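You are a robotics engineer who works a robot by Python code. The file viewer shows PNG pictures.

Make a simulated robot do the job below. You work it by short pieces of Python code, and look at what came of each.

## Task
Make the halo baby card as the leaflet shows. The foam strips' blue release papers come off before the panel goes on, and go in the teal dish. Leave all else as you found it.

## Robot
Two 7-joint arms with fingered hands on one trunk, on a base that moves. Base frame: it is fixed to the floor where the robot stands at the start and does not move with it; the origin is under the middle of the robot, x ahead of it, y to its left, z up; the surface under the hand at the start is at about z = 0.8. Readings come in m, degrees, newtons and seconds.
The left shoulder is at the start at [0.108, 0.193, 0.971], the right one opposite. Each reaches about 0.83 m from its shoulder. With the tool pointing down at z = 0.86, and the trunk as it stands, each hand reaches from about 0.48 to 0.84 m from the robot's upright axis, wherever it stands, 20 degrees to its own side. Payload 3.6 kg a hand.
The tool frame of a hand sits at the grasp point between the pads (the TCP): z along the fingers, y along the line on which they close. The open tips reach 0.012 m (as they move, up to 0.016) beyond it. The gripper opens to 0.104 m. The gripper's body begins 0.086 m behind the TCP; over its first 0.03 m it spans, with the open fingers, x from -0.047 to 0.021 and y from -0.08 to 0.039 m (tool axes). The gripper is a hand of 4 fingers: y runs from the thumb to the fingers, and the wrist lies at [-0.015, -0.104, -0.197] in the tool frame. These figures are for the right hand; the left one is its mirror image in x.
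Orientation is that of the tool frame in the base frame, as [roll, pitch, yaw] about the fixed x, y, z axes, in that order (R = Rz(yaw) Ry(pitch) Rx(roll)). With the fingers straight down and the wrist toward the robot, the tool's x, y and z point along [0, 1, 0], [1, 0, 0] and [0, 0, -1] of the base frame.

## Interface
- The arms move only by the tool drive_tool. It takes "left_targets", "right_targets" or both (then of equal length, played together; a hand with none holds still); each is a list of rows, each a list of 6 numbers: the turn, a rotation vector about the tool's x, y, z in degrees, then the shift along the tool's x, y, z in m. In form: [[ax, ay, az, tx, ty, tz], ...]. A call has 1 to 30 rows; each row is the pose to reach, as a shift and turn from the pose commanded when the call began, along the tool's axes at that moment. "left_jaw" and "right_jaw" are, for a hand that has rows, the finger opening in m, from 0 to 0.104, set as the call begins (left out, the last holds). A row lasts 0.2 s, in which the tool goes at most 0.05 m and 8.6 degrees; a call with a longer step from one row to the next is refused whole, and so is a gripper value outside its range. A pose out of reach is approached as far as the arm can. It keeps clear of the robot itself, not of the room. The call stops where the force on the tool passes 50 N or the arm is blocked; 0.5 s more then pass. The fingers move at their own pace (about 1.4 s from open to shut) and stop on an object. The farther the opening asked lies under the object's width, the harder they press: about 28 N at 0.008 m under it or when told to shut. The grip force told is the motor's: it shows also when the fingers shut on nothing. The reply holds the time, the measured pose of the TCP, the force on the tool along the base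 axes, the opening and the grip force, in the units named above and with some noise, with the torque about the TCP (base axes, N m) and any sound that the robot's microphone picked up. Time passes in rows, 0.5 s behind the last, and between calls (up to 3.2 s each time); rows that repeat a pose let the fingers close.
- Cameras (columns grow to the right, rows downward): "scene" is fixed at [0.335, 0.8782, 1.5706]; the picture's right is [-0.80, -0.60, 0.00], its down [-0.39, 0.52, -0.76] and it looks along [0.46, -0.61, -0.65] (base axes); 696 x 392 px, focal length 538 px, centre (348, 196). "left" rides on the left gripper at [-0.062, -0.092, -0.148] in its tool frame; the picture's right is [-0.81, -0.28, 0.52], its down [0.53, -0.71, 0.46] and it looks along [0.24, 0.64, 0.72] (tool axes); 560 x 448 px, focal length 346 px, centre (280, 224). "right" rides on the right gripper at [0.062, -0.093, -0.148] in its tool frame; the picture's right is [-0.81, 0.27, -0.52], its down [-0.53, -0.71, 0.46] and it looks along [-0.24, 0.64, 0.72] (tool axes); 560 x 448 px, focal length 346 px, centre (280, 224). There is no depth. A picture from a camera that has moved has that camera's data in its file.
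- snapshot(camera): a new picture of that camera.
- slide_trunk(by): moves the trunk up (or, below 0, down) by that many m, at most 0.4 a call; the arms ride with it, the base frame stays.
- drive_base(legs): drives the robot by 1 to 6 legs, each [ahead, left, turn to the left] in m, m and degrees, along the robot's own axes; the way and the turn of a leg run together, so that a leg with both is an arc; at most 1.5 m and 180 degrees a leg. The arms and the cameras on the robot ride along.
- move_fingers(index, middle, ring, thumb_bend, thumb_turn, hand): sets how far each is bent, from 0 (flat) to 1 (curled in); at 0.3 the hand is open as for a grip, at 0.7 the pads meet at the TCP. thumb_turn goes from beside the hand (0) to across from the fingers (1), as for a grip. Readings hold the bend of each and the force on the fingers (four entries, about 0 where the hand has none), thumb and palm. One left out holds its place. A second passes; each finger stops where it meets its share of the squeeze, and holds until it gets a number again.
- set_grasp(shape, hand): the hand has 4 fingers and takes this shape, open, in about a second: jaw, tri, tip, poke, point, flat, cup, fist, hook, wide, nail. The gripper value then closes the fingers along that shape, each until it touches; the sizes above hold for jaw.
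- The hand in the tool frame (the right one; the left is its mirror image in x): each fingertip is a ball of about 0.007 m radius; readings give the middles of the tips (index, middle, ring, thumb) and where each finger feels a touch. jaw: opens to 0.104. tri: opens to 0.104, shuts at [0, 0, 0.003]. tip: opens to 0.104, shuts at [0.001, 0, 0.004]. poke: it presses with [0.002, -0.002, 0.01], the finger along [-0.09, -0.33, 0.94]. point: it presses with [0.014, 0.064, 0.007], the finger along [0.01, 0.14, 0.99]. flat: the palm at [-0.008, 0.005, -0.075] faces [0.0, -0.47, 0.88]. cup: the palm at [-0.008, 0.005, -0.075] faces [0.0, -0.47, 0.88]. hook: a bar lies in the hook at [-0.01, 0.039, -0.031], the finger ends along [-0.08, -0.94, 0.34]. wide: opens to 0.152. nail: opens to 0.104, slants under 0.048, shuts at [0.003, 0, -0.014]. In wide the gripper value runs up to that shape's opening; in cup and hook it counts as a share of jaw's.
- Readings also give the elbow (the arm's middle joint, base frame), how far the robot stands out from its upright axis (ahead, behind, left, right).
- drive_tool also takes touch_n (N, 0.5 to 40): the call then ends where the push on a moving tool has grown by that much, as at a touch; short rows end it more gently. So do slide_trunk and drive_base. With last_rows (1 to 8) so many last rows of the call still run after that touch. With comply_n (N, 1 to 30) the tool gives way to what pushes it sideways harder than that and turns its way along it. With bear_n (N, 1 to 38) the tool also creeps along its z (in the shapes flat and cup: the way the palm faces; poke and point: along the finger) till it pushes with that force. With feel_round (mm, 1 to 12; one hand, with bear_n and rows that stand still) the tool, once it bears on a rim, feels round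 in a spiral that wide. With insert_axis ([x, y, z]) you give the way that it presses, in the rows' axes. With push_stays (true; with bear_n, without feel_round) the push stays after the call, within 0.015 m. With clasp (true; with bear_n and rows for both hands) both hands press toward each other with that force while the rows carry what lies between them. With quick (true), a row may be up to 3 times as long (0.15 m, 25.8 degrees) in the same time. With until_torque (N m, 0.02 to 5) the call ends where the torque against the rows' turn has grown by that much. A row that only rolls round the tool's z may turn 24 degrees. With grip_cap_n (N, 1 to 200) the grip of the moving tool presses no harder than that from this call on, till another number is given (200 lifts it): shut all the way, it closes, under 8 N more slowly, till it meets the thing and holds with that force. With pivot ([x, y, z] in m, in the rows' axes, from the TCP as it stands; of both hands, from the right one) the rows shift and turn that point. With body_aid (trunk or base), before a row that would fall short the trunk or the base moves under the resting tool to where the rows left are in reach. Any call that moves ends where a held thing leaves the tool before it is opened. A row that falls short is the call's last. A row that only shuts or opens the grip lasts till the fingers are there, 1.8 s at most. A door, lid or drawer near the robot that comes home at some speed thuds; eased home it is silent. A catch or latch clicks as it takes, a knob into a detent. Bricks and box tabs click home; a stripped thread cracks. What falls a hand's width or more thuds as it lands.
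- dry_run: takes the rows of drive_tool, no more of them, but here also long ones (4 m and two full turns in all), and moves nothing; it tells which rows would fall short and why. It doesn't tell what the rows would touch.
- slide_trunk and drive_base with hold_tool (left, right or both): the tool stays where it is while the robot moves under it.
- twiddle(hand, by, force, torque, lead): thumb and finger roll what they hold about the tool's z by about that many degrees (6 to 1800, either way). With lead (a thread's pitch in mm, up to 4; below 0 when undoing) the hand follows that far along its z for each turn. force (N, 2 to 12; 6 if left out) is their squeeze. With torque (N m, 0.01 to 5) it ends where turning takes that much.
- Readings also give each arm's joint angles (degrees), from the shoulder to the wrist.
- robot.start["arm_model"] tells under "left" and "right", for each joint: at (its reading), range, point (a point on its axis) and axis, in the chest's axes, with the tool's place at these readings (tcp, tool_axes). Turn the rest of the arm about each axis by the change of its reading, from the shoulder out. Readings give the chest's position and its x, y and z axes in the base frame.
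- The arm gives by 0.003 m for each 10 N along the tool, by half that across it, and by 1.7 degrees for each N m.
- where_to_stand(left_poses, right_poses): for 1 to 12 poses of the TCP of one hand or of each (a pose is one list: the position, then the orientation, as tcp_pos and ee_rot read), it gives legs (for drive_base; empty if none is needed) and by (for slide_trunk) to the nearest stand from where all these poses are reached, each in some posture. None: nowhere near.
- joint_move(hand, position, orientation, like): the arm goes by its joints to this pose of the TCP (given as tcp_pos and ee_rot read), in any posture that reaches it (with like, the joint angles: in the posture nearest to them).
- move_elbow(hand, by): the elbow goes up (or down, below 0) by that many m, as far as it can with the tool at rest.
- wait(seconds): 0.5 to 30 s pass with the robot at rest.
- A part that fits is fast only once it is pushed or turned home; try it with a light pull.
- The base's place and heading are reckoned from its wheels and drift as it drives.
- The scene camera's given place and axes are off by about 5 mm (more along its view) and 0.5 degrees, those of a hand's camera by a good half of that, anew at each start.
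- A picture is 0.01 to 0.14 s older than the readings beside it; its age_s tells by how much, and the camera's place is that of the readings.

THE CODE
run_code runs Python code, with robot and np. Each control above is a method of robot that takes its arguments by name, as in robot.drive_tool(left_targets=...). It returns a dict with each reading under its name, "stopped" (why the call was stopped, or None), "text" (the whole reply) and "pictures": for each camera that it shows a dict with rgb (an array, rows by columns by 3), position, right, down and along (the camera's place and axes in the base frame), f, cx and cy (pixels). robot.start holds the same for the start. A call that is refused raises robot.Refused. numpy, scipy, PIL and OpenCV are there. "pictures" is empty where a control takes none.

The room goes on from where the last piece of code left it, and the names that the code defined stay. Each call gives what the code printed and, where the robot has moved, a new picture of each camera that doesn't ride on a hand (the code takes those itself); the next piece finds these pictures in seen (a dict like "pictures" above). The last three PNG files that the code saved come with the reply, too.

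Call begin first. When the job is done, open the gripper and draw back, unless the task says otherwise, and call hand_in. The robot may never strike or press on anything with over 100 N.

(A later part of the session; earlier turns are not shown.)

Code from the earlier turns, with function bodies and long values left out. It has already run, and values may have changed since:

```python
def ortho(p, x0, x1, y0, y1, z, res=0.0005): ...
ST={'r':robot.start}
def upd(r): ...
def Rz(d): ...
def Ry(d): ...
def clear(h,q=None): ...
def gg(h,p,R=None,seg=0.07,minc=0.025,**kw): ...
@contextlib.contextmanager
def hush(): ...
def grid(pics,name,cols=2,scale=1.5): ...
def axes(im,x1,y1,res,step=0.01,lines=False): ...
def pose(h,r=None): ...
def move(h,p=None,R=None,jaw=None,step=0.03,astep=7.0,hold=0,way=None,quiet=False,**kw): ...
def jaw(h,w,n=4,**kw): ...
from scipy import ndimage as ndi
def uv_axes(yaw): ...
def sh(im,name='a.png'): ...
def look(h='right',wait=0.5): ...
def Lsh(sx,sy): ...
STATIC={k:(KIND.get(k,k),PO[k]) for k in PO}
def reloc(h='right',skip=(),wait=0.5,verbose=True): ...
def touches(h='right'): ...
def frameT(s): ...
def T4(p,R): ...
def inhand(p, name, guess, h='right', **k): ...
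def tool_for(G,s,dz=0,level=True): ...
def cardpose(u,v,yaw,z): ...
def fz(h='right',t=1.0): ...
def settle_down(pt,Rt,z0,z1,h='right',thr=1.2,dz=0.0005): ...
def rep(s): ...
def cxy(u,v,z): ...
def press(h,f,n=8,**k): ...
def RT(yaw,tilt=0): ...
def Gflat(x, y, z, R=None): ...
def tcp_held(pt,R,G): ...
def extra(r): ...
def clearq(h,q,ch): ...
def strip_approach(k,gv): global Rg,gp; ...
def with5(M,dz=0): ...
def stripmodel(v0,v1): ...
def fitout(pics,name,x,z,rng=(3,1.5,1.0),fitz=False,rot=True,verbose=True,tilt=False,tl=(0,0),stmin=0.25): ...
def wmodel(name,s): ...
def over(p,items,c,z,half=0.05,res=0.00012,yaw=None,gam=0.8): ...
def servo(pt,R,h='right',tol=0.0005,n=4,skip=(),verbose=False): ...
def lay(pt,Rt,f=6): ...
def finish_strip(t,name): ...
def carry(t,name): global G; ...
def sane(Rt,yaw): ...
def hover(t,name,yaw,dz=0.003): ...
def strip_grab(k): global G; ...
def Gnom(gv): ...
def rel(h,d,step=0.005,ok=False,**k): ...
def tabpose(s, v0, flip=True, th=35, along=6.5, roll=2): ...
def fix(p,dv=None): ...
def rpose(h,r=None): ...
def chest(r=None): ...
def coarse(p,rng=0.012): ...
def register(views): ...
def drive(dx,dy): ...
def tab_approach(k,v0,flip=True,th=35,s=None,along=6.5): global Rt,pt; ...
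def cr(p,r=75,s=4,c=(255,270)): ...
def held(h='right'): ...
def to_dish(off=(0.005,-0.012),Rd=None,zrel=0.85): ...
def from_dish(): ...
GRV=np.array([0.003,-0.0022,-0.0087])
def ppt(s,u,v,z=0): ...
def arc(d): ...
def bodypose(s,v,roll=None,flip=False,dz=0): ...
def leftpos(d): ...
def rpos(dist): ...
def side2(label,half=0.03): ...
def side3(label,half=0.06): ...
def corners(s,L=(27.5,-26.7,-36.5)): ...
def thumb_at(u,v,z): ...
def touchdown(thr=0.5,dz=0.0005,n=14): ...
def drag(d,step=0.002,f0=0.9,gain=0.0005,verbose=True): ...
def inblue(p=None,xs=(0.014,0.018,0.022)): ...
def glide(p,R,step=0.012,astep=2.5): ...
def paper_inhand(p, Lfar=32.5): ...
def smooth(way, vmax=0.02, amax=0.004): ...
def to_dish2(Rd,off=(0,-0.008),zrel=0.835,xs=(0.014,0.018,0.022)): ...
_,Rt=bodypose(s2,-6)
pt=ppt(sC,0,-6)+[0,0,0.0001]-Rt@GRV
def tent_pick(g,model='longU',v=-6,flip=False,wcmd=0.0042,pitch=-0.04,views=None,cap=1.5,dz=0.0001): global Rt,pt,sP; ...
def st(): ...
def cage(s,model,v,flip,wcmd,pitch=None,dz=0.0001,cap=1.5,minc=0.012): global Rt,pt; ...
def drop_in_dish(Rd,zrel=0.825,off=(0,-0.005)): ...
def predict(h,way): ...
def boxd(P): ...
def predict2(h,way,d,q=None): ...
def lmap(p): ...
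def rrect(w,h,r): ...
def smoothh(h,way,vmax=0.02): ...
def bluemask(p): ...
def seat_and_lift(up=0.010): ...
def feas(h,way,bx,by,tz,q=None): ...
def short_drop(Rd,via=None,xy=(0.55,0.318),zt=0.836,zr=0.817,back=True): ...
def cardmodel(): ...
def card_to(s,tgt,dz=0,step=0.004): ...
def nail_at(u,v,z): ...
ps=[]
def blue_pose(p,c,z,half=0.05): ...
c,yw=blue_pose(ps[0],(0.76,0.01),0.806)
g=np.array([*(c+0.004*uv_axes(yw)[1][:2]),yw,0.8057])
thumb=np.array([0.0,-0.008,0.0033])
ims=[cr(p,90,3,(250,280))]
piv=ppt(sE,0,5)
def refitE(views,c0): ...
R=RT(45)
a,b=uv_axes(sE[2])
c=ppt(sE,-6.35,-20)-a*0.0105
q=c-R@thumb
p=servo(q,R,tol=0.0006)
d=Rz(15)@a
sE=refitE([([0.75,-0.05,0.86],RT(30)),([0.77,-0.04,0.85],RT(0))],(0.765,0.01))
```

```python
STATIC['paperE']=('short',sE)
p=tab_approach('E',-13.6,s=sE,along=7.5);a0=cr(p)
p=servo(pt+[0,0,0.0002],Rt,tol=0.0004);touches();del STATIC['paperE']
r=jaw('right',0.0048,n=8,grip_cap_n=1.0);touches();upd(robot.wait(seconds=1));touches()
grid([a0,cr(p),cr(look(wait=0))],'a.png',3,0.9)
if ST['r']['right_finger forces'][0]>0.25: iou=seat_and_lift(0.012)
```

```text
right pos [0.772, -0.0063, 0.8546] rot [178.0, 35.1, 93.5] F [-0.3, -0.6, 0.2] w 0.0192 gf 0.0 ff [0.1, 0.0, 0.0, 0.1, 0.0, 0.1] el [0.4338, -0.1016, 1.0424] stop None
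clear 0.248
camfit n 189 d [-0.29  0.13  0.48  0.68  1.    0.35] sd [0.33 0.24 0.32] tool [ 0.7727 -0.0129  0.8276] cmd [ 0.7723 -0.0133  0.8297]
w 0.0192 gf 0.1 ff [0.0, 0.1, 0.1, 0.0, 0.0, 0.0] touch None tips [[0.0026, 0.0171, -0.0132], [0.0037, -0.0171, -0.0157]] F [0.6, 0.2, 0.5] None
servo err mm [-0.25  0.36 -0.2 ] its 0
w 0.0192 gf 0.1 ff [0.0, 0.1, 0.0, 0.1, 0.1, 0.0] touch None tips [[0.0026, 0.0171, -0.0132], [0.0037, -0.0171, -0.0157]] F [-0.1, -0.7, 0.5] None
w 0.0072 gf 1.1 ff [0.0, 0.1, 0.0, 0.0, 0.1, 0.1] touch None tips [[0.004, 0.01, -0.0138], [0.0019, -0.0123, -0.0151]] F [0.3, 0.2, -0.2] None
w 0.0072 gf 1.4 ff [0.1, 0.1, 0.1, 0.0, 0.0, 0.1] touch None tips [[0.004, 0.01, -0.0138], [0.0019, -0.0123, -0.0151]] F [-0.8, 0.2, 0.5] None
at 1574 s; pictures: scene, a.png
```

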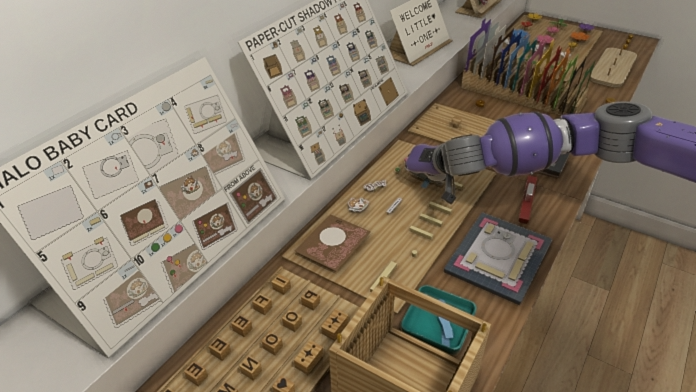

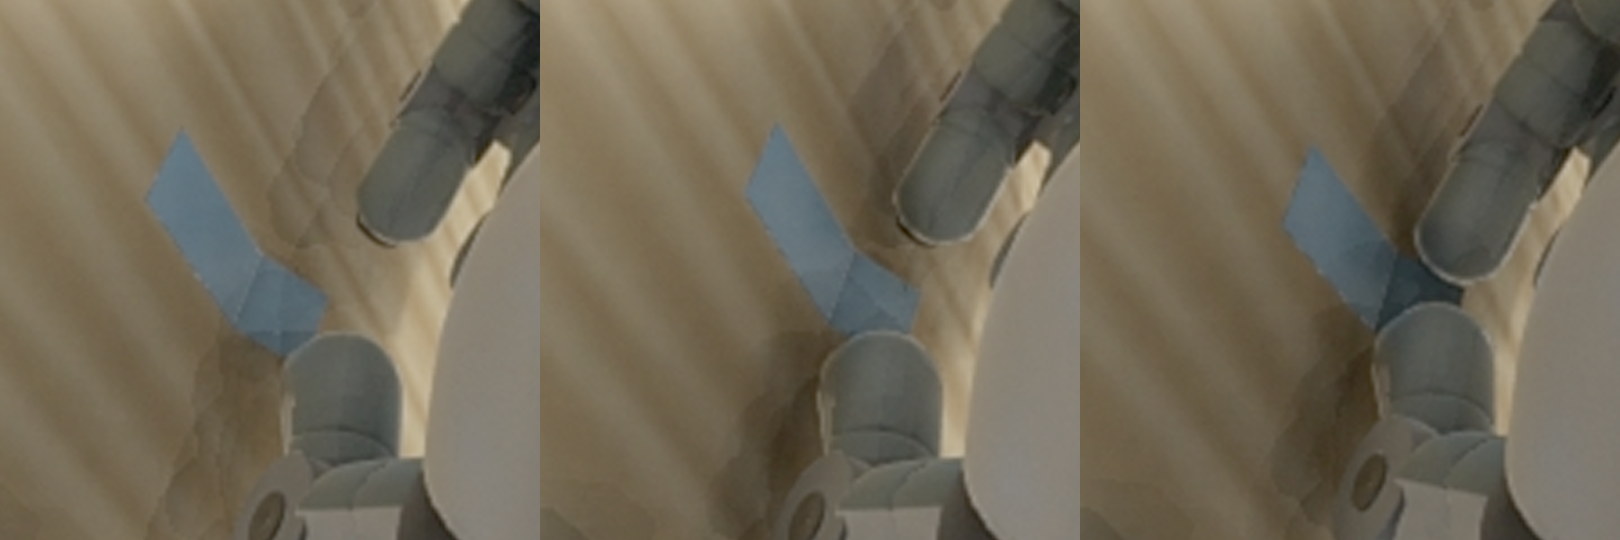

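```python
r=upd(robot.drive_tool(right_targets=[[0,0,0,0,0,0]]*4,grip_cap_n=1.5));touches()
if ST['r']['right_finger forces'][0]<0.25: upd(robot.wait(seconds=1));touches()
if ST['r']['right_finger forces'][0]>0.25:
    r=upd(robot.drive_tool(right_targets=[[0,0,0,0,0,0]]*1,grip_cap_n=1.0));touches()
    iou=seat_and_lift(0.012)
else: sh(cr(look(wait=0)))
```

```text
w 0.0061 gf 1.9 ff [0.1, 0.1, 0.1, 0.0, 0.0, 0.0] touch None tips [[0.004, 0.01, -0.0138], [0.0015, -0.0111, -0.0156]] F [0.9, -0.3, -0.2] None
w 0.0045 gf 0.1 ff [0.1, 0.1, 0.0, 0.0, 0.0, 0.0] touch None tips [[0.0047, 0.0089, -0.0133], [0.0026, -0.0107, -0.0148]] F [-0.7, -0.5, 0.3] None
at 1575 s; pictures: scene, a.png
```

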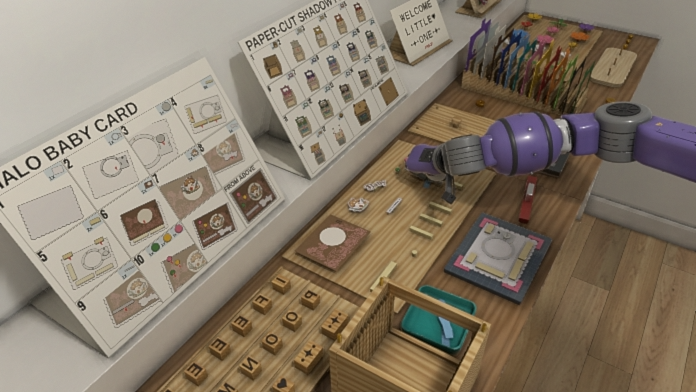

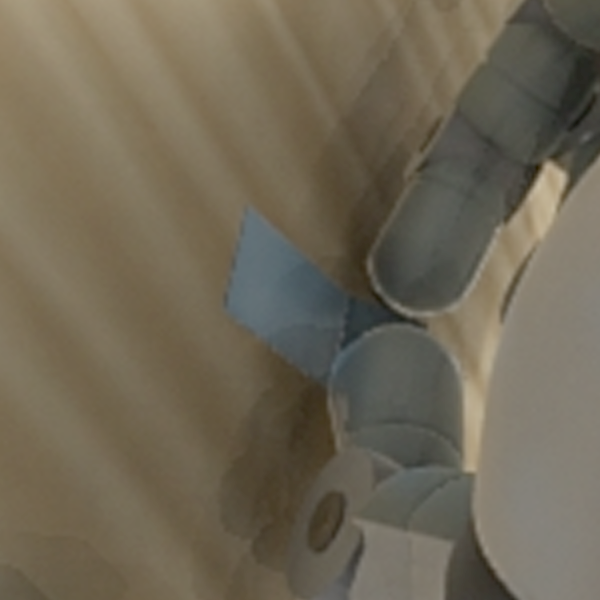

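```python
rel('right',[0,0,0.004],step=0.001,ok=True);a0=cr(look(wait=0));rel('right',[0,0,0.03],step=0.005,ok=True);jaw('right',0.019,n=5);sh(a0,'b.png')
sE=refitE([([0.75,-0.05,0.86],RT(30)),([0.77,-0.04,0.85],RT(0))],(0.765,0.01))
```

```text
right pos [0.7708, -0.0094, 0.8052] rot [178.0, 35.0, 93.4] F [0.1, 0.2, -0.4] w 0.0044 gf 0.2 ff [0.0, 0.0, 0.0, 0.0, 0.1, 0.0] el [0.4313, -0.097, 1.0179] stop stopped in row 2 (right hand): the held thing left the tool; the commanded pose is now the measured one
fit short [  0.7614   0.0148 116.7242   0.8057] n 202 med 0.20
fit short [  0.7614   0.0148 116.7079   0.8057] n 202 med 0.20
at 1585 s; pictures: scene, b.png, a.png
```

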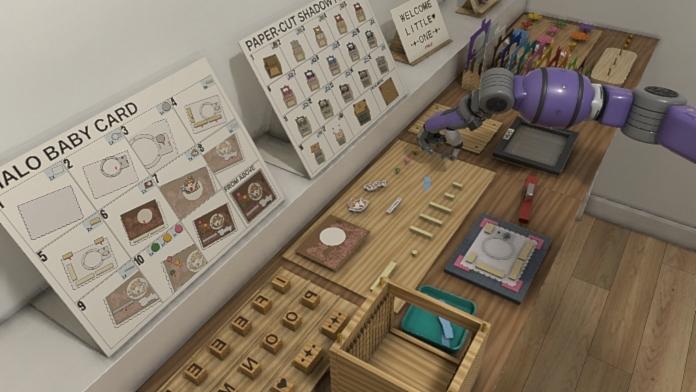

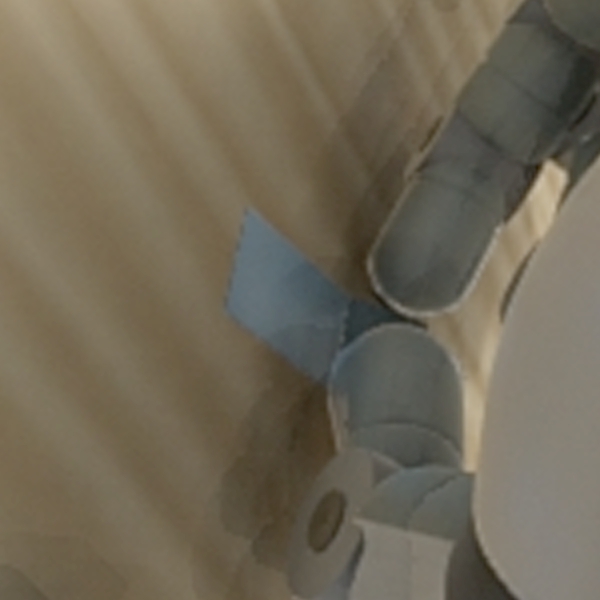

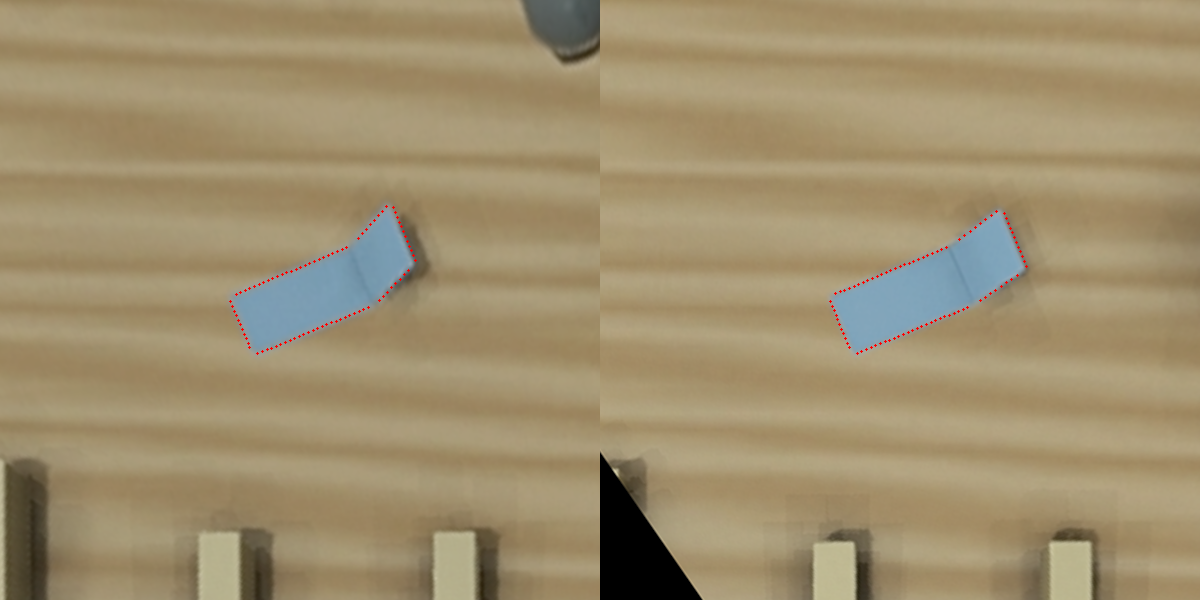

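```python
STATIC['paperE']=('short',sE)
pt,Rt=tabpose(sE,-13.6,True,35,6.8);gpt=pt+Rt@GRV;Rt=Rt@Rz(4);pt=gpt-Rt@np.array([0.003,-0.0015,-0.0087])
assert gg('right',pt+[0,0,0.05],Rt,seg=0.1)
move('right',pt+[0,0,0.025],Rt,step=0.008,quiet=True);p=reloc()
move('right',pt+[0,0,0.008],Rt,step=0.004,quiet=True);p=reloc(verbose=False)
p=servo(pt+[0,0,0.0003],Rt,tol=0.0004);touches();del STATIC['paperE'];a0=cr(p)
r=jaw('right',0.0058,n=10,grip_cap_n=1.5);touches();upd(robot.wait(seconds=1));touches()
grid([a0,cr(look(wait=0))],'a.png',2,0.9)
```

```text
right pos [0.7733, -0.0019, 0.855] rot [175.2, 34.8, 112.0] F [-1.0, 0.5, 0.3] w 0.0189 gf 0.1 ff [0.0, 0.0, 0.0, 0.0, 0.0, 0.0] el [0.4071, -0.1504, 1.0373] stop None
clear 0.289
camfit n 204 d [-0.69  0.35  0.66  0.91  0.64 -0.99] sd [0.38 0.26 0.32] tool [ 0.7734 -0.0077  0.8289] cmd [ 0.7741 -0.0081  0.8296]
servo err mm [-0.4  -0.65  1.01] its 3
w 0.019 gf 0.0 ff [0.1, 0.0, 0.0, 0.0, 0.0, 0.0] touch None tips [[0.0026, 0.0163, -0.0148], [0.0026, -0.0177, -0.014]] F [0.4, -0.5, 0.3] None
w 0.007 gf 0.1 ff [0.2, 0.0, 0.0, 0.0, 0.1, 0.0] touch None tips [[0.0032, 0.0096, -0.0128], [0.0022, -0.0106, -0.0149]] F [-0.7, -1.2, 0.8] None
w 0.007 gf 0.1 ff [0.2, 0.0, 0.0, 0.0, 0.1, 0.1] touch None tips [[0.0032, 0.0096, -0.0128], [0.0022, -0.0106, -0.0149]] F [-0.4, 0.4, -1.3] None
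at 1600 s; pictures: scene, a.png
```

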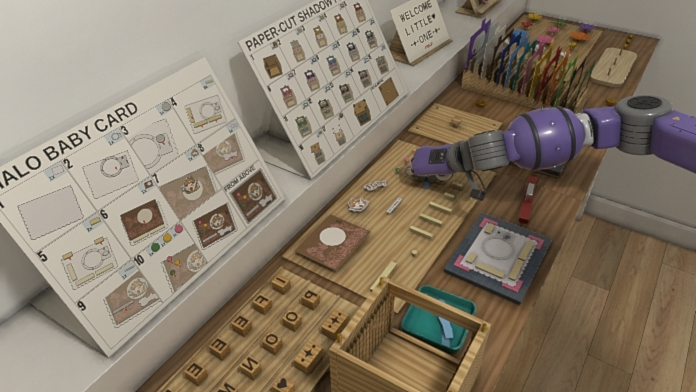

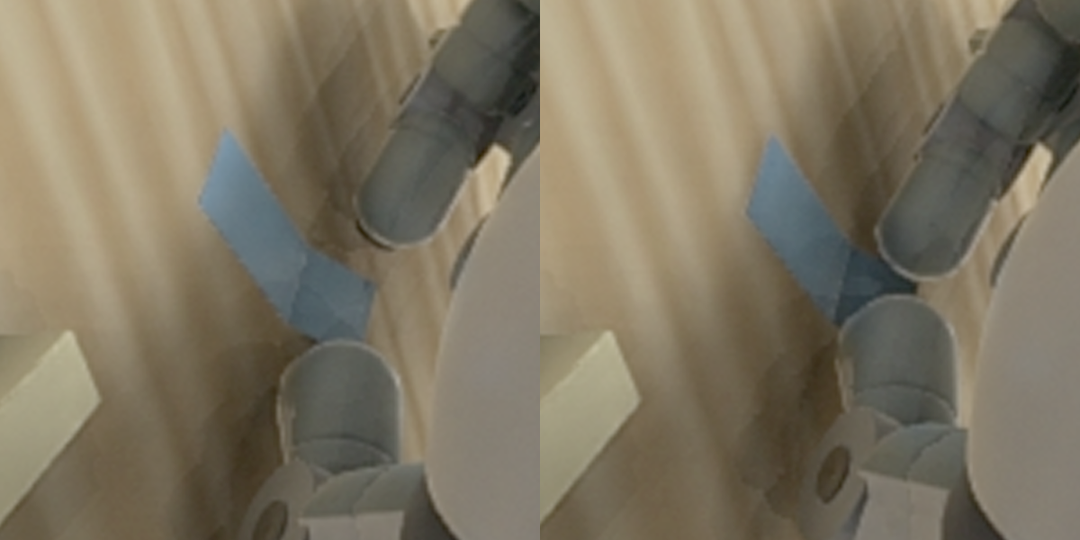

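```python
ims=[];Rc=pose('right')[1]
for k in range(3):
    for j in range(3): glide(pose('right')[0]+[0,0,0.0008],Rc)
    print(st());ims.append(cr(look(wait=0)))
grid(ims,'a.png',3,0.9)
```

```text
(0.007, 0.0, 0.2, 0.0)
(0.007, 0.2, 0.3, 0.0)
(0.007, 0.0, 0.2, 0.1)
at 1604 s; pictures: scene, a.png
```

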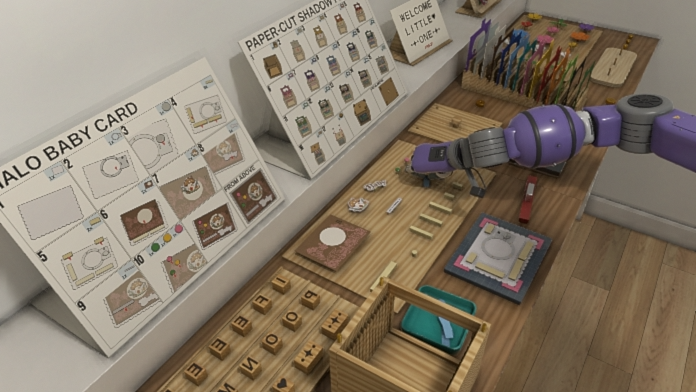

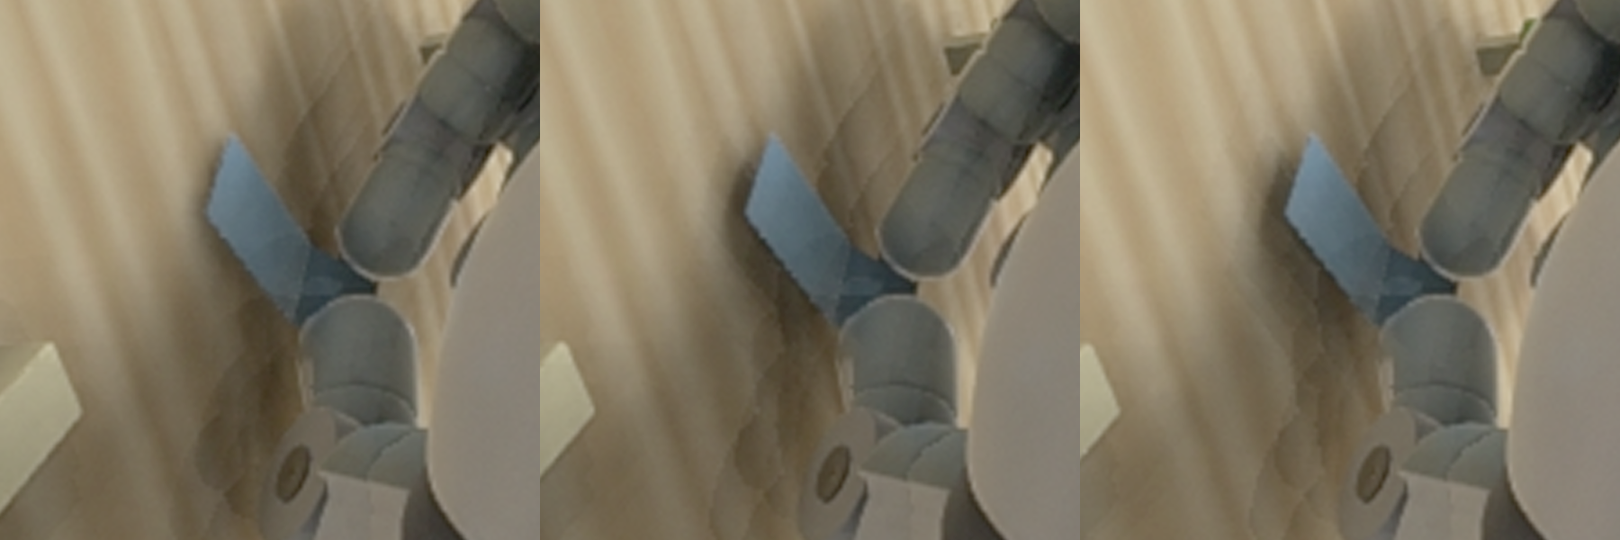

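```python
pc,Rc=pose('right');RdE=RT(40,2)@Ry(-12)
smooth([(pc+[0,0,0.010],Rc),(np.array([0.755,0.01,0.83]),RT(28,2)@Ry(-15))],vmax=0.007);print(st());p=look(wait=0);b0=cr(p)
ok=bluemask(p)[235:285,225:275].sum()>80;print(ok)
if ok:
    smooth([(np.array([0.69,0.10,0.833]),RdE),(np.array([0.655,0.24,0.836]),RdE)],vmax=0.014);print(st());p=look(wait=0);b1=cr(p)
    ok=bluemask(p)[235:285,225:275].sum()>80;print(ok);sh(np.hstack([b0,b1]),'b.png')
    if ok:
        xy=(0.553,0.296)
        smooth([(np.array([0.61,0.295,0.838]),RdE),(np.array([*xy,0.836]),RdE)],vmax=0.012);a=look(wait=0);glide([*xy,0.821],RdE,step=0.005);print(st(),clear('right'))
        r=jaw('right',0.02,n=5);move('right',[xy[0],xy[1]-0.005,0.85],RdE,step=0.012,quiet=True)
        with hush(): assert gg('right',[0.57,0.25,0.88],RT(35),seg=0.1)
        p=reloc(verbose=False);grid([a,p],'a.png',2,1.4)
```

```text
(0.007, 0.2, 0.0, 0.0)
True
(0.007, 0.0, 0.1, 0.1)
False
at 1614 s; pictures: scene, b.png
```

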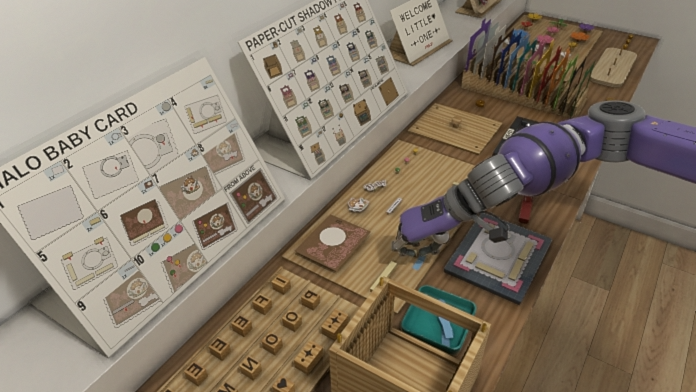

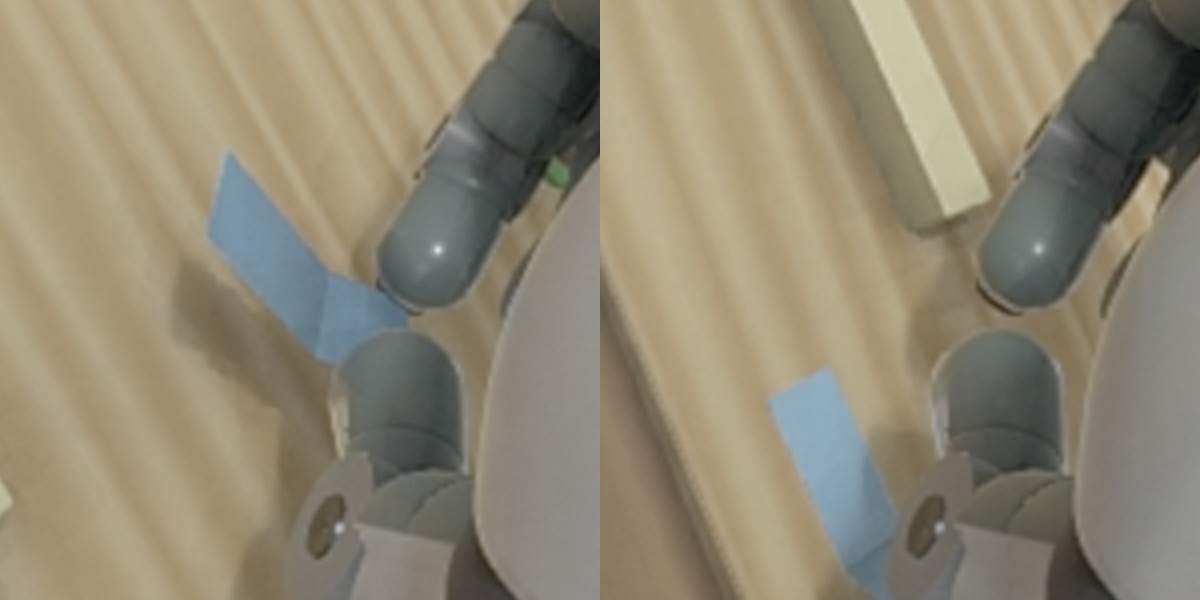

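```python
jaw('right',0.019,n=5);ps=[]
for pp,RR in [([0.67,0.19,0.86],RT(20)),([0.68,0.20,0.86],RT(70))]:
    with hush(): assert gg('right',pp,RR,seg=0.1)
    ps.append(reloc())
res=0.0002;sh(np.hstack([axes(ortho(p,0.59,0.71,0.19,0.31,0.806,res),0.71,0.31,res,0.02) for p in ps]));print(blue_pose(ps[0],(0.655,0.24),0.806,0.035))
```

```text
camfit n 729 d [-0.06 -0.09 -1.15  0.41  1.15  0.21] sd [0.17 0.26 0.31] tool [0.6709 0.1902 0.8605] cmd [0.6704 0.1901 0.8604]
camfit n 385 d [0.08 0.07 0.63 0.72 0.61 0.25] sd [0.23 0.26 0.24] tool [0.6802 0.1992 0.8584] cmd [0.68 0.2  0.86]
(array([0.6526, 0.2286]), np.float64(99.75451168492759))
at 1621 s; pictures: scene, a.png
```

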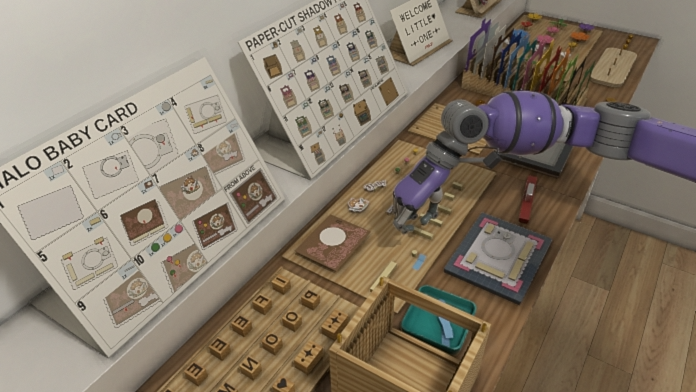

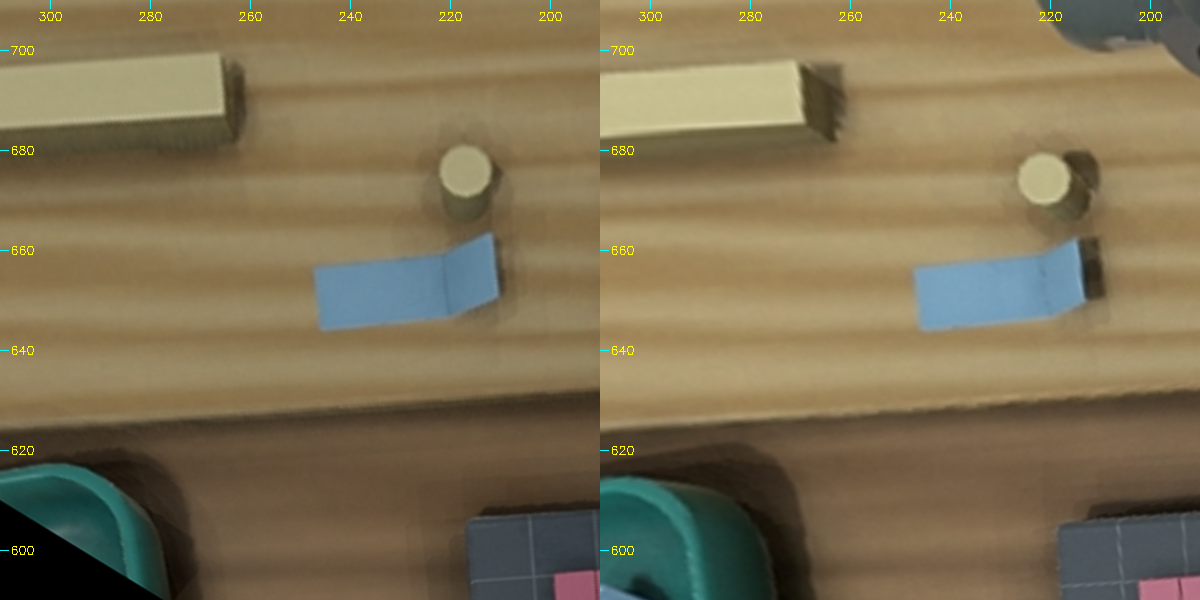

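```python
sE=np.r_[fitout(ps,'short',[0.6515,0.2335,96],0.8057,rng=(3,2,1.5,1)),0,0];STATIC['paperE']=('short',sE)
TG_=np.array([0.002,-0.018+0.0062,-0.0103]);R=RT(sE[2],0)
e=ppt(sE,0,-23.4,7);a,b=uv_axes(sE[2]);q=e-R@TG_+a*0.0005
with hush(): assert gg('right',q-b*0.005+[0,0,0.03],R,seg=0.1)
p=reloc();move('right',q-b*0.005+[0,0,0.009],R,step=0.005,quiet=True);p=reloc(verbose=False);p=servo(q-b*0.005,R,tol=0.0006);touches();del STATIC['paperE']
ims=[cr(p)]
for d in (8,16):
    r=move('right',q+b*d/1000,R,step=0.002,quiet=True);p=reloc(verbose=False);ims.append(cr(p));print(st())
grid(ims,'b.png',3,0.7)
rel('right',-b*0.006,step=0.002);rel('right',[0,0,0.025],step=0.005)
sE=refitE([([0.68,0.21,0.86],RT(70)),([0.67,0.20,0.86],RT(20))],(0.655,0.25))
```

```text
fit short [ 0.6517  0.2339 96.2395  0.8057] n 202 med 0.18
camfit n 661 d [-0.29  0.07  1.5   1.41  0.3  -0.61] sd [0.2  0.2  0.22] tool [0.6562 0.2173 0.8339] cmd [0.656  0.2177 0.8324]
servo err mm [-0.6  -0.32 -0.06] its 0
w 0.0182 gf 0.1 ff [0.0, 0.1, 0.0, 0.1, 0.1, 0.0] touch None tips [[0.0025, 0.0169, -0.0137], [0.0018, -0.0169, -0.0153]] F [-0.3, -0.1, -0.3] None
(0.0182, 0.0, 0.1, 0.0)
(0.0182, 0.0, 0.0, 0.0)
fit short [ 0.6487  0.2519 98.8021  0.8057] n 202 med 0.21
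fit short [ 0.6487  0.2519 98.7365  0.8057] n 202 med 0.20
at 1639 s; pictures: scene, b.png, a.png
```

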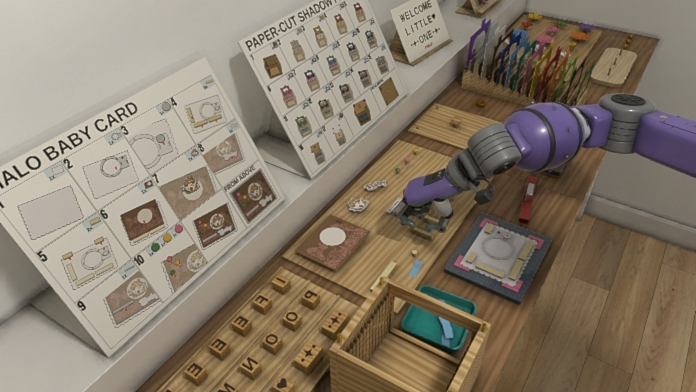

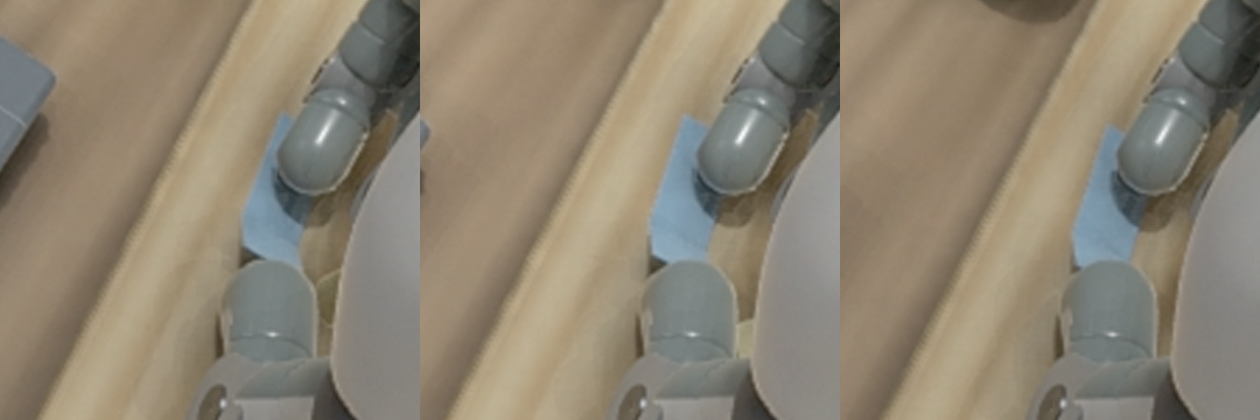

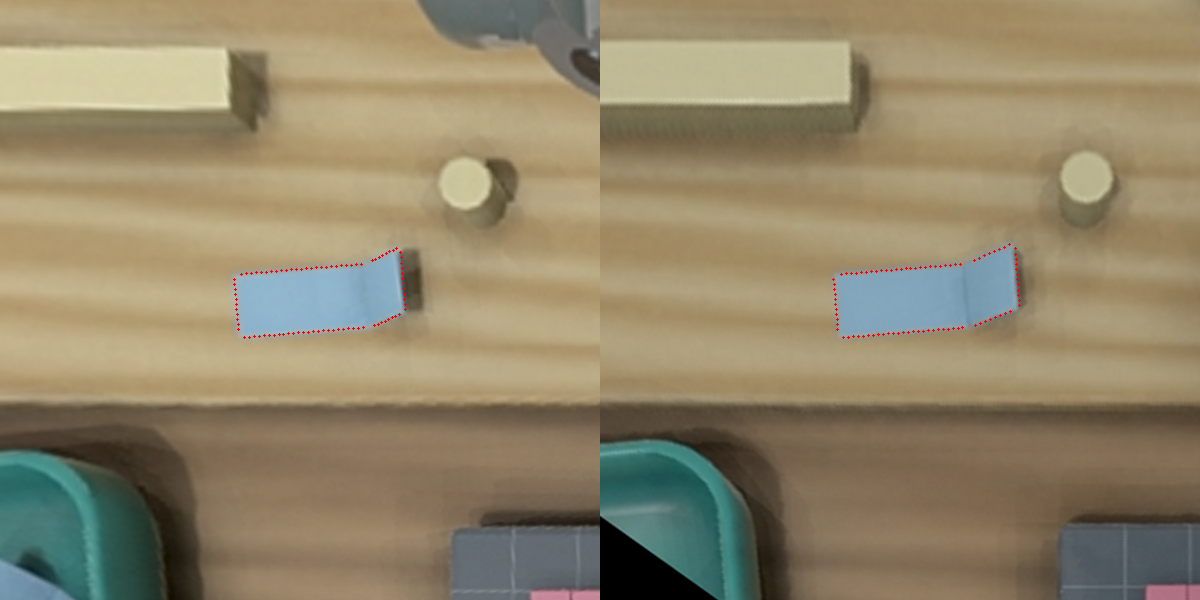

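```python
def tabE(s,th=35,along=6.8):
    pt,Rt=tabpose(s,-13.6,True,th,along);gpt=pt+Rt@GRV;Rt=Rt@Rz(4);return gpt-Rt@np.array([0.003,-0.0015,-0.0087]),Rt
for yw in (98.7,120):
    s=sE.copy();s[2]=yw;pt,Rt=tabE(s);cam=pt+Rt@np.array([0.062,-0.093,-0.148]);print(yw,'cam',cam.round(3),boxd(cam).round(3))
    predict('right',[(pt+[0,0,0.03],Rt),(pt,Rt)])
```

```text
98.7 cam [0.541 0.349 0.884] [0.037]
[0.654 0.226 0.834] err 0.0000 clear 0.008 elbow [0.463 0.034 1.043] [ 116.    4.  -98.   86.   35. -101.   64.]
[0.654 0.226 0.804] err 0.0000 clear -0.002 elbow [0.46  0.037 1.027] [ 114.    3. -100.   84.   33.  -99.   66.]
120 cam [0.513 0.303 0.884] [0.08]
[0.663 0.23  0.834] err 0.0000 clear 0.051 elbow [ 0.46  -0.016  1.042] [116.  13. -97.  97.  29. -87.  52.]
[0.663 0.23  0.804] err 0.0000 clear 0.045 elbow [ 0.457 -0.013  1.026] [ 113.   12. -100.   95.   26.  -85.   53.]
at 1639 s; pictures: none, as the robot has not moved
```

```python
with hush(): assert gg('right',[0.64,0.21,0.88],RT(60),seg=0.1)
upd(robot.set_grasp(shape='tip',hand='right'));jaw('right',0.002,n=11,grip_cap_n=1.5)
R=RT(85);a,b=uv_axes(sE[2]);c=ppt(sE,-6.35,-20)-a*0.0105;c[2]=0.8053+0.0095+0.0013;q=c-R@thumb
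STATIC['paperE']=('short',sE)
with hush(): assert gg('right',q+[0,0,0.02],R)
p=reloc();move('right',q+[0,0,0.007],R,step=0.004,quiet=True);p=reloc(verbose=False);p=servo(q,R,tol=0.0006);del STATIC['paperE']
d=Rz(8)@a;move('right',q+d*0.015,R,step=0.0015,quiet=True);print(st())
rel('right',-d*0.004,step=0.002);rel('right',[0,0,0.05],step=0.008)
upd(robot.set_grasp(shape='nail',hand='right'));jaw('right',0.019,n=8)
sE=refitE([([0.68,0.21,0.86],RT(70)),([0.67,0.20,0.86],RT(20))],(0.655,0.25))
pt,Rt=tabE(sE);print(pt);predict('right',[(pt+[0,0,0.03],Rt),(pt,Rt)])
```

```text
camfit n 494 d [-0.09 -0.28  1.69  1.75 -0.66  0.5 ] sd [0.19 0.21 0.28] tool [0.6353 0.2362 0.8391] cmd [0.6358 0.2376 0.8394]
servo err mm [ 0.44 -0.45 -0.16] its 2
(0.0, 1.5, 0.0, 0.0)
fit short [  0.6535   0.2511 117.686    0.8057] n 202 med 0.18
fit short [  0.6535   0.251  117.6766   0.8057] n 202 med 0.21
[0.6673 0.2282 0.8043]
[0.667 0.228 0.834] err 0.0000 clear 0.047 elbow [ 0.462 -0.01   1.051] [117.  12. -99.  95.  31. -87.  54.]
[0.667 0.228 0.804] err 0.0000 clear 0.041 elbow [ 0.46  -0.006  1.034] [ 115.   11. -101.   93.   28.  -85.   56.]
at 1670 s; pictures: scene, a.png
```

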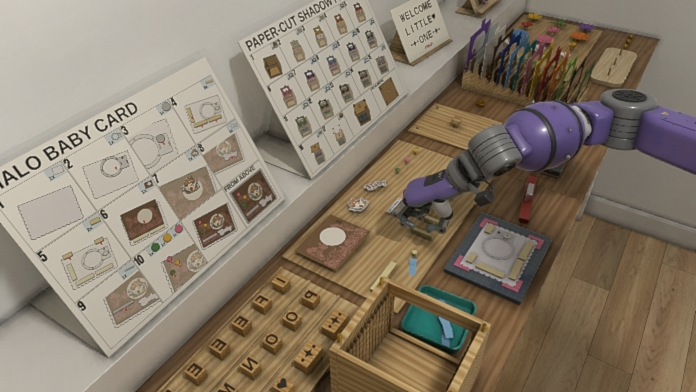

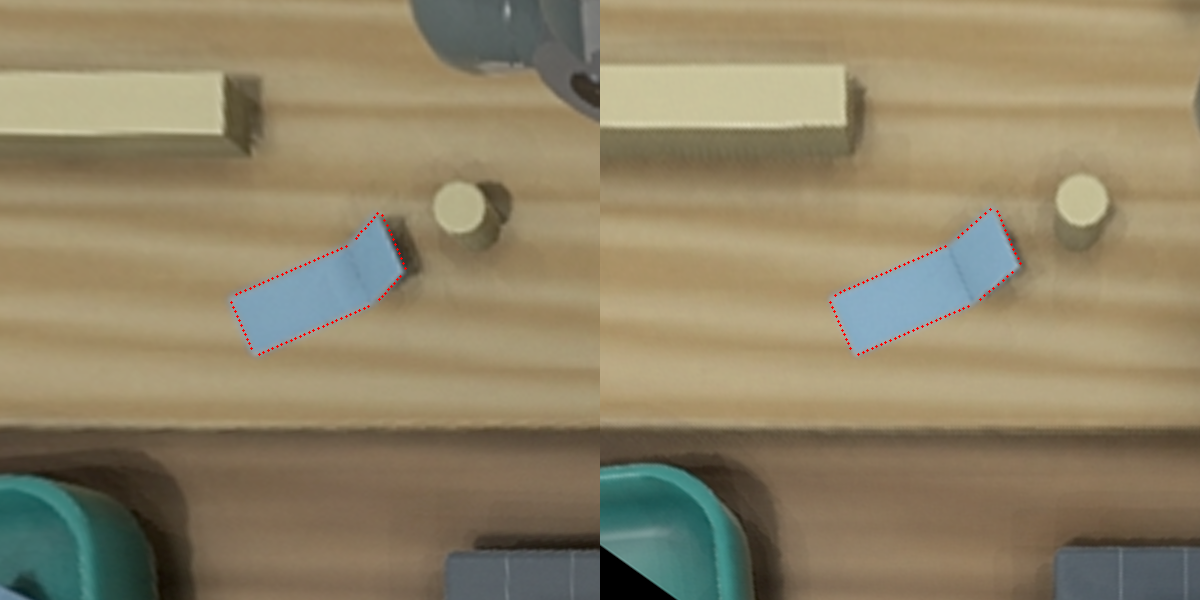

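```python
STATIC['paperE']=('short',sE)
assert gg('right',pt+[0,0,0.05],Rt,seg=0.05)
move('right',pt+[0,0,0.025],Rt,step=0.008,quiet=True);p=reloc()
for dz in (0.010,0.006,0.003):
    r=move('right',pt+[0,0,dz],Rt,step=0.003,quiet=True);assert max(r['right_finger forces'])<0.5,r['right_finger forces']
p=reloc(verbose=False)
p=servo(pt+[0,0,0.0006],Rt,tol=0.0004);touches();del STATIC['paperE'];a0=cr(p)
r=jaw('right',0.0056,n=10,grip_cap_n=1.5);touches();upd(robot.wait(seconds=0.5));touches()
ims=[a0,cr(look(wait=0))];Rc=pose('right')[1];pa=look(wait=0)
for j in range(3): glide(pose('right')[0]+[0,0,0.0008],Rc)
glide(pose('right')[0]+[0,0,0.005],Rc,step=0.001);pb=look(wait=0);ims.append(cr(pb));print(st())
A,B=[bluemask(x)[225:300,205:285] for x in (pa,pb)];iou=(A&B).sum()/max(1,(A|B).sum());print(iou);grid(ims,'b.png',3,0.9)
if iou>0.7:
    pc,Rc=pose('right');RdE=RT(38,2)@Ry(-20);xy=(0.566,0.297)
    smooth([(np.array([pc[0]-0.005,pc[1]+0.003,0.828]),Rc),(np.array([0.62,0.265,0.834]),RdE),(np.array([*xy,0.834]),RdE)],vmax=0.008);a=look(wait=0);glide([*xy,0.822],RdE,step=0.004);print(st(),clear('right'))
    r=jaw('right',0.02,n=5);move('right',[xy[0],xy[1]-0.005,0.85],RdE,step=0.012,quiet=True)
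    with hush(): assert gg('right',[0.57,0.25,0.88],RT(35),seg=0.1)
    p=reloc(verbose=False);grid([a,p],'a.png',2,1.4)
```

```text
right pos [0.6657, 0.2347, 0.8563] rot [175.2, 34.9, 113.2] F [1.2, -0.5, -0.9] w 0.0196 gf 0.1 ff [0.1, 0.0, 0.0, 0.0, 0.0, 0.0] el [0.4607, -0.0041, 1.0635] stop None
clear 0.056
camfit n 516 d [ 0.46 -0.05  0.71  0.41  0.04  0.25] sd [0.2  0.25 0.29] tool [0.6669 0.2282 0.8293] cmd [0.6673 0.2283 0.8297]
servo err mm [0.12 0.1  0.05] its 0
w 0.0196 gf 0.0 ff [0.0, 0.0, 0.0, 0.0, 0.2, 0.1] touch None tips [[0.0042, 0.0167, -0.0144], [0.0027, -0.0184, -0.0152]] F [-0.5, -0.6, -0.5] None
w 0.0066 gf 0.0 ff [0.5, 0.0, 0.1, 0.0, 0.2, 0.0] touch [[0.0011, 0.0054, -0.0086], None, None, None] tips [[0.0045, 0.0097, -0.0131], [0.0027, -0.0109, -0.0149]] F [0.1, 0.8, 0.4] None
w 0.0066 gf 0.0 ff [0.5, 0.0, 0.1, 0.1, 0.2, 0.0] touch [[0.001, 0.0053, -0.0072], None, None, None] tips [[0.0045, 0.0097, -0.0131], [0.0027, -0.0109, -0.0149]] F [0.1, 0.4, 0.0] None
(0.0062, 0.0, 0.0, 0.0)
0.0
at 1685 s; pictures: scene, b.png
```

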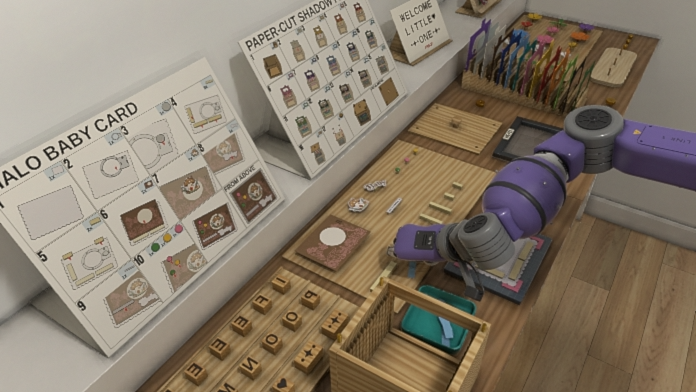

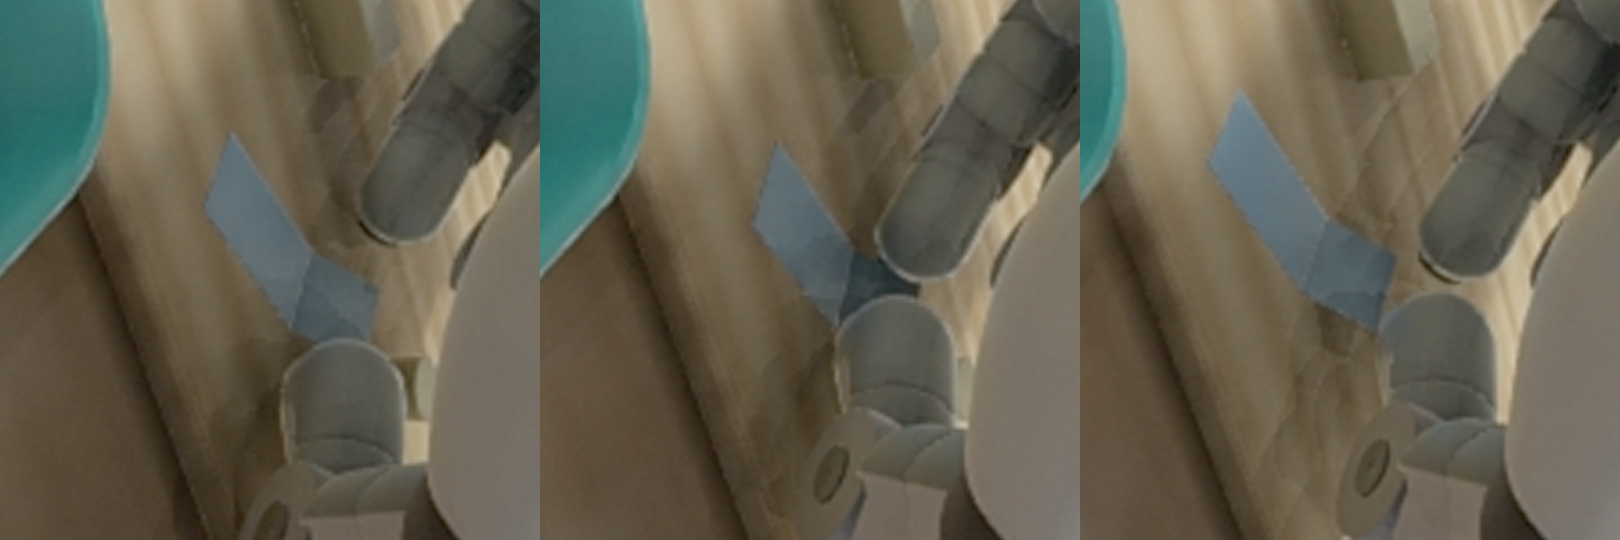

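```python
def try_tab(s,along=7.6,dz=0.0004,w=0.0058):
    global pt,Rt
    pt,Rt=tabE(s,along=along);STATIC['paperE']=('short',s)
    with hush(): assert gg('right',pt+[0,0,0.04],Rt,seg=0.05)
    move('right',pt+[0,0,0.02],Rt,step=0.008,quiet=True);p=reloc(verbose=False)
    for d in (0.010,0.006,0.003):
        r=move('right',pt+[0,0,d],Rt,step=0.003,quiet=True);assert max(r['right_finger forces'])<0.5,r['right_finger forces']
    p=reloc(verbose=False)
    p=servo(pt+[0,0,dz],Rt,tol=0.0004);print(st());del STATIC['paperE'];a0=cr(p)
    r=jaw('right',w,n=10,grip_cap_n=1.5);touches()
    Rc=pose('right')[1];pa=look(wait=0);ims=[a0,cr(pa)]
    for j in range(4): glide(pose('right')[0]+[0,0,0.0008],Rc)
    glide(pose('right')[0]+[0,0,0.003],Rc,step=0.0008);pb=look(wait=0);ims.append(cr(pb));print(st())
    def bm(p): im=p['rgb'].astype(np.float32);return (im[...,2]/np.maximum(im[...,0],1)>1.2)[225:290,225:275]
    A,B=bm(pa),bm(pb);iou=(A&B).sum()/max(1,(A|B).sum());print('iou',iou);grid(ims,'b.png',3,0.9);return iou
def carryE():
    pc,Rc=pose('right');RdE=RT(38,2)@Ry(-20);xy=(0.566,0.297)
    smooth([(np.array([pc[0]-0.005,pc[1]+0.003,0.828]),Rc),(np.array([0.62,0.265,0.834]),RdE),(np.array([*xy,0.834]),RdE)],vmax=0.008);a=look(wait=0);glide([*xy,0.822],RdE,step=0.004);print(st(),clear('right'))
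    r=jaw('right',0.02,n=5);move('right',[xy[0],xy[1]-0.005,0.85],RdE,step=0.012,quiet=True)
    with hush(): assert gg('right',[0.57,0.25,0.88],RT(35),seg=0.1)
    p=reloc(verbose=False);grid([a,p],'a.png',2,1.4)
rel('right',[0,0,0.03],step=0.005,ok=True);jaw('right',0.019,n=5)
sE=refitE([([0.68,0.21,0.86],RT(70)),([0.67,0.20,0.86],RT(20))],(0.655,0.25))
assert 108<sE[2]<130 and sE[1]<0.258
if try_tab(sE)>0.65: carryE()
```

```text
fit short [  0.6509   0.2577 116.7736   0.8057] n 202 med 0.26
fit short [  0.6509   0.2577 116.7771   0.8057] n 202 med 0.27
servo err mm [ 0.37 -0.05 -0.03] its 0
(0.0189, 0.1, 0.0, 0.0)
w 0.0076 gf 0.1 ff [0.0, 0.0, 0.0, 0.0, 0.1, 0.1] touch None tips [[0.0031, 0.0114, -0.0124], [0.003, -0.0112, -0.015]] F [-0.3, 0.0, 0.5] None
(0.0076, 0.0, 0.1, 0.0)
iou 0.24145299145299146
at 1708 s; pictures: scene, a.png, b.png
```

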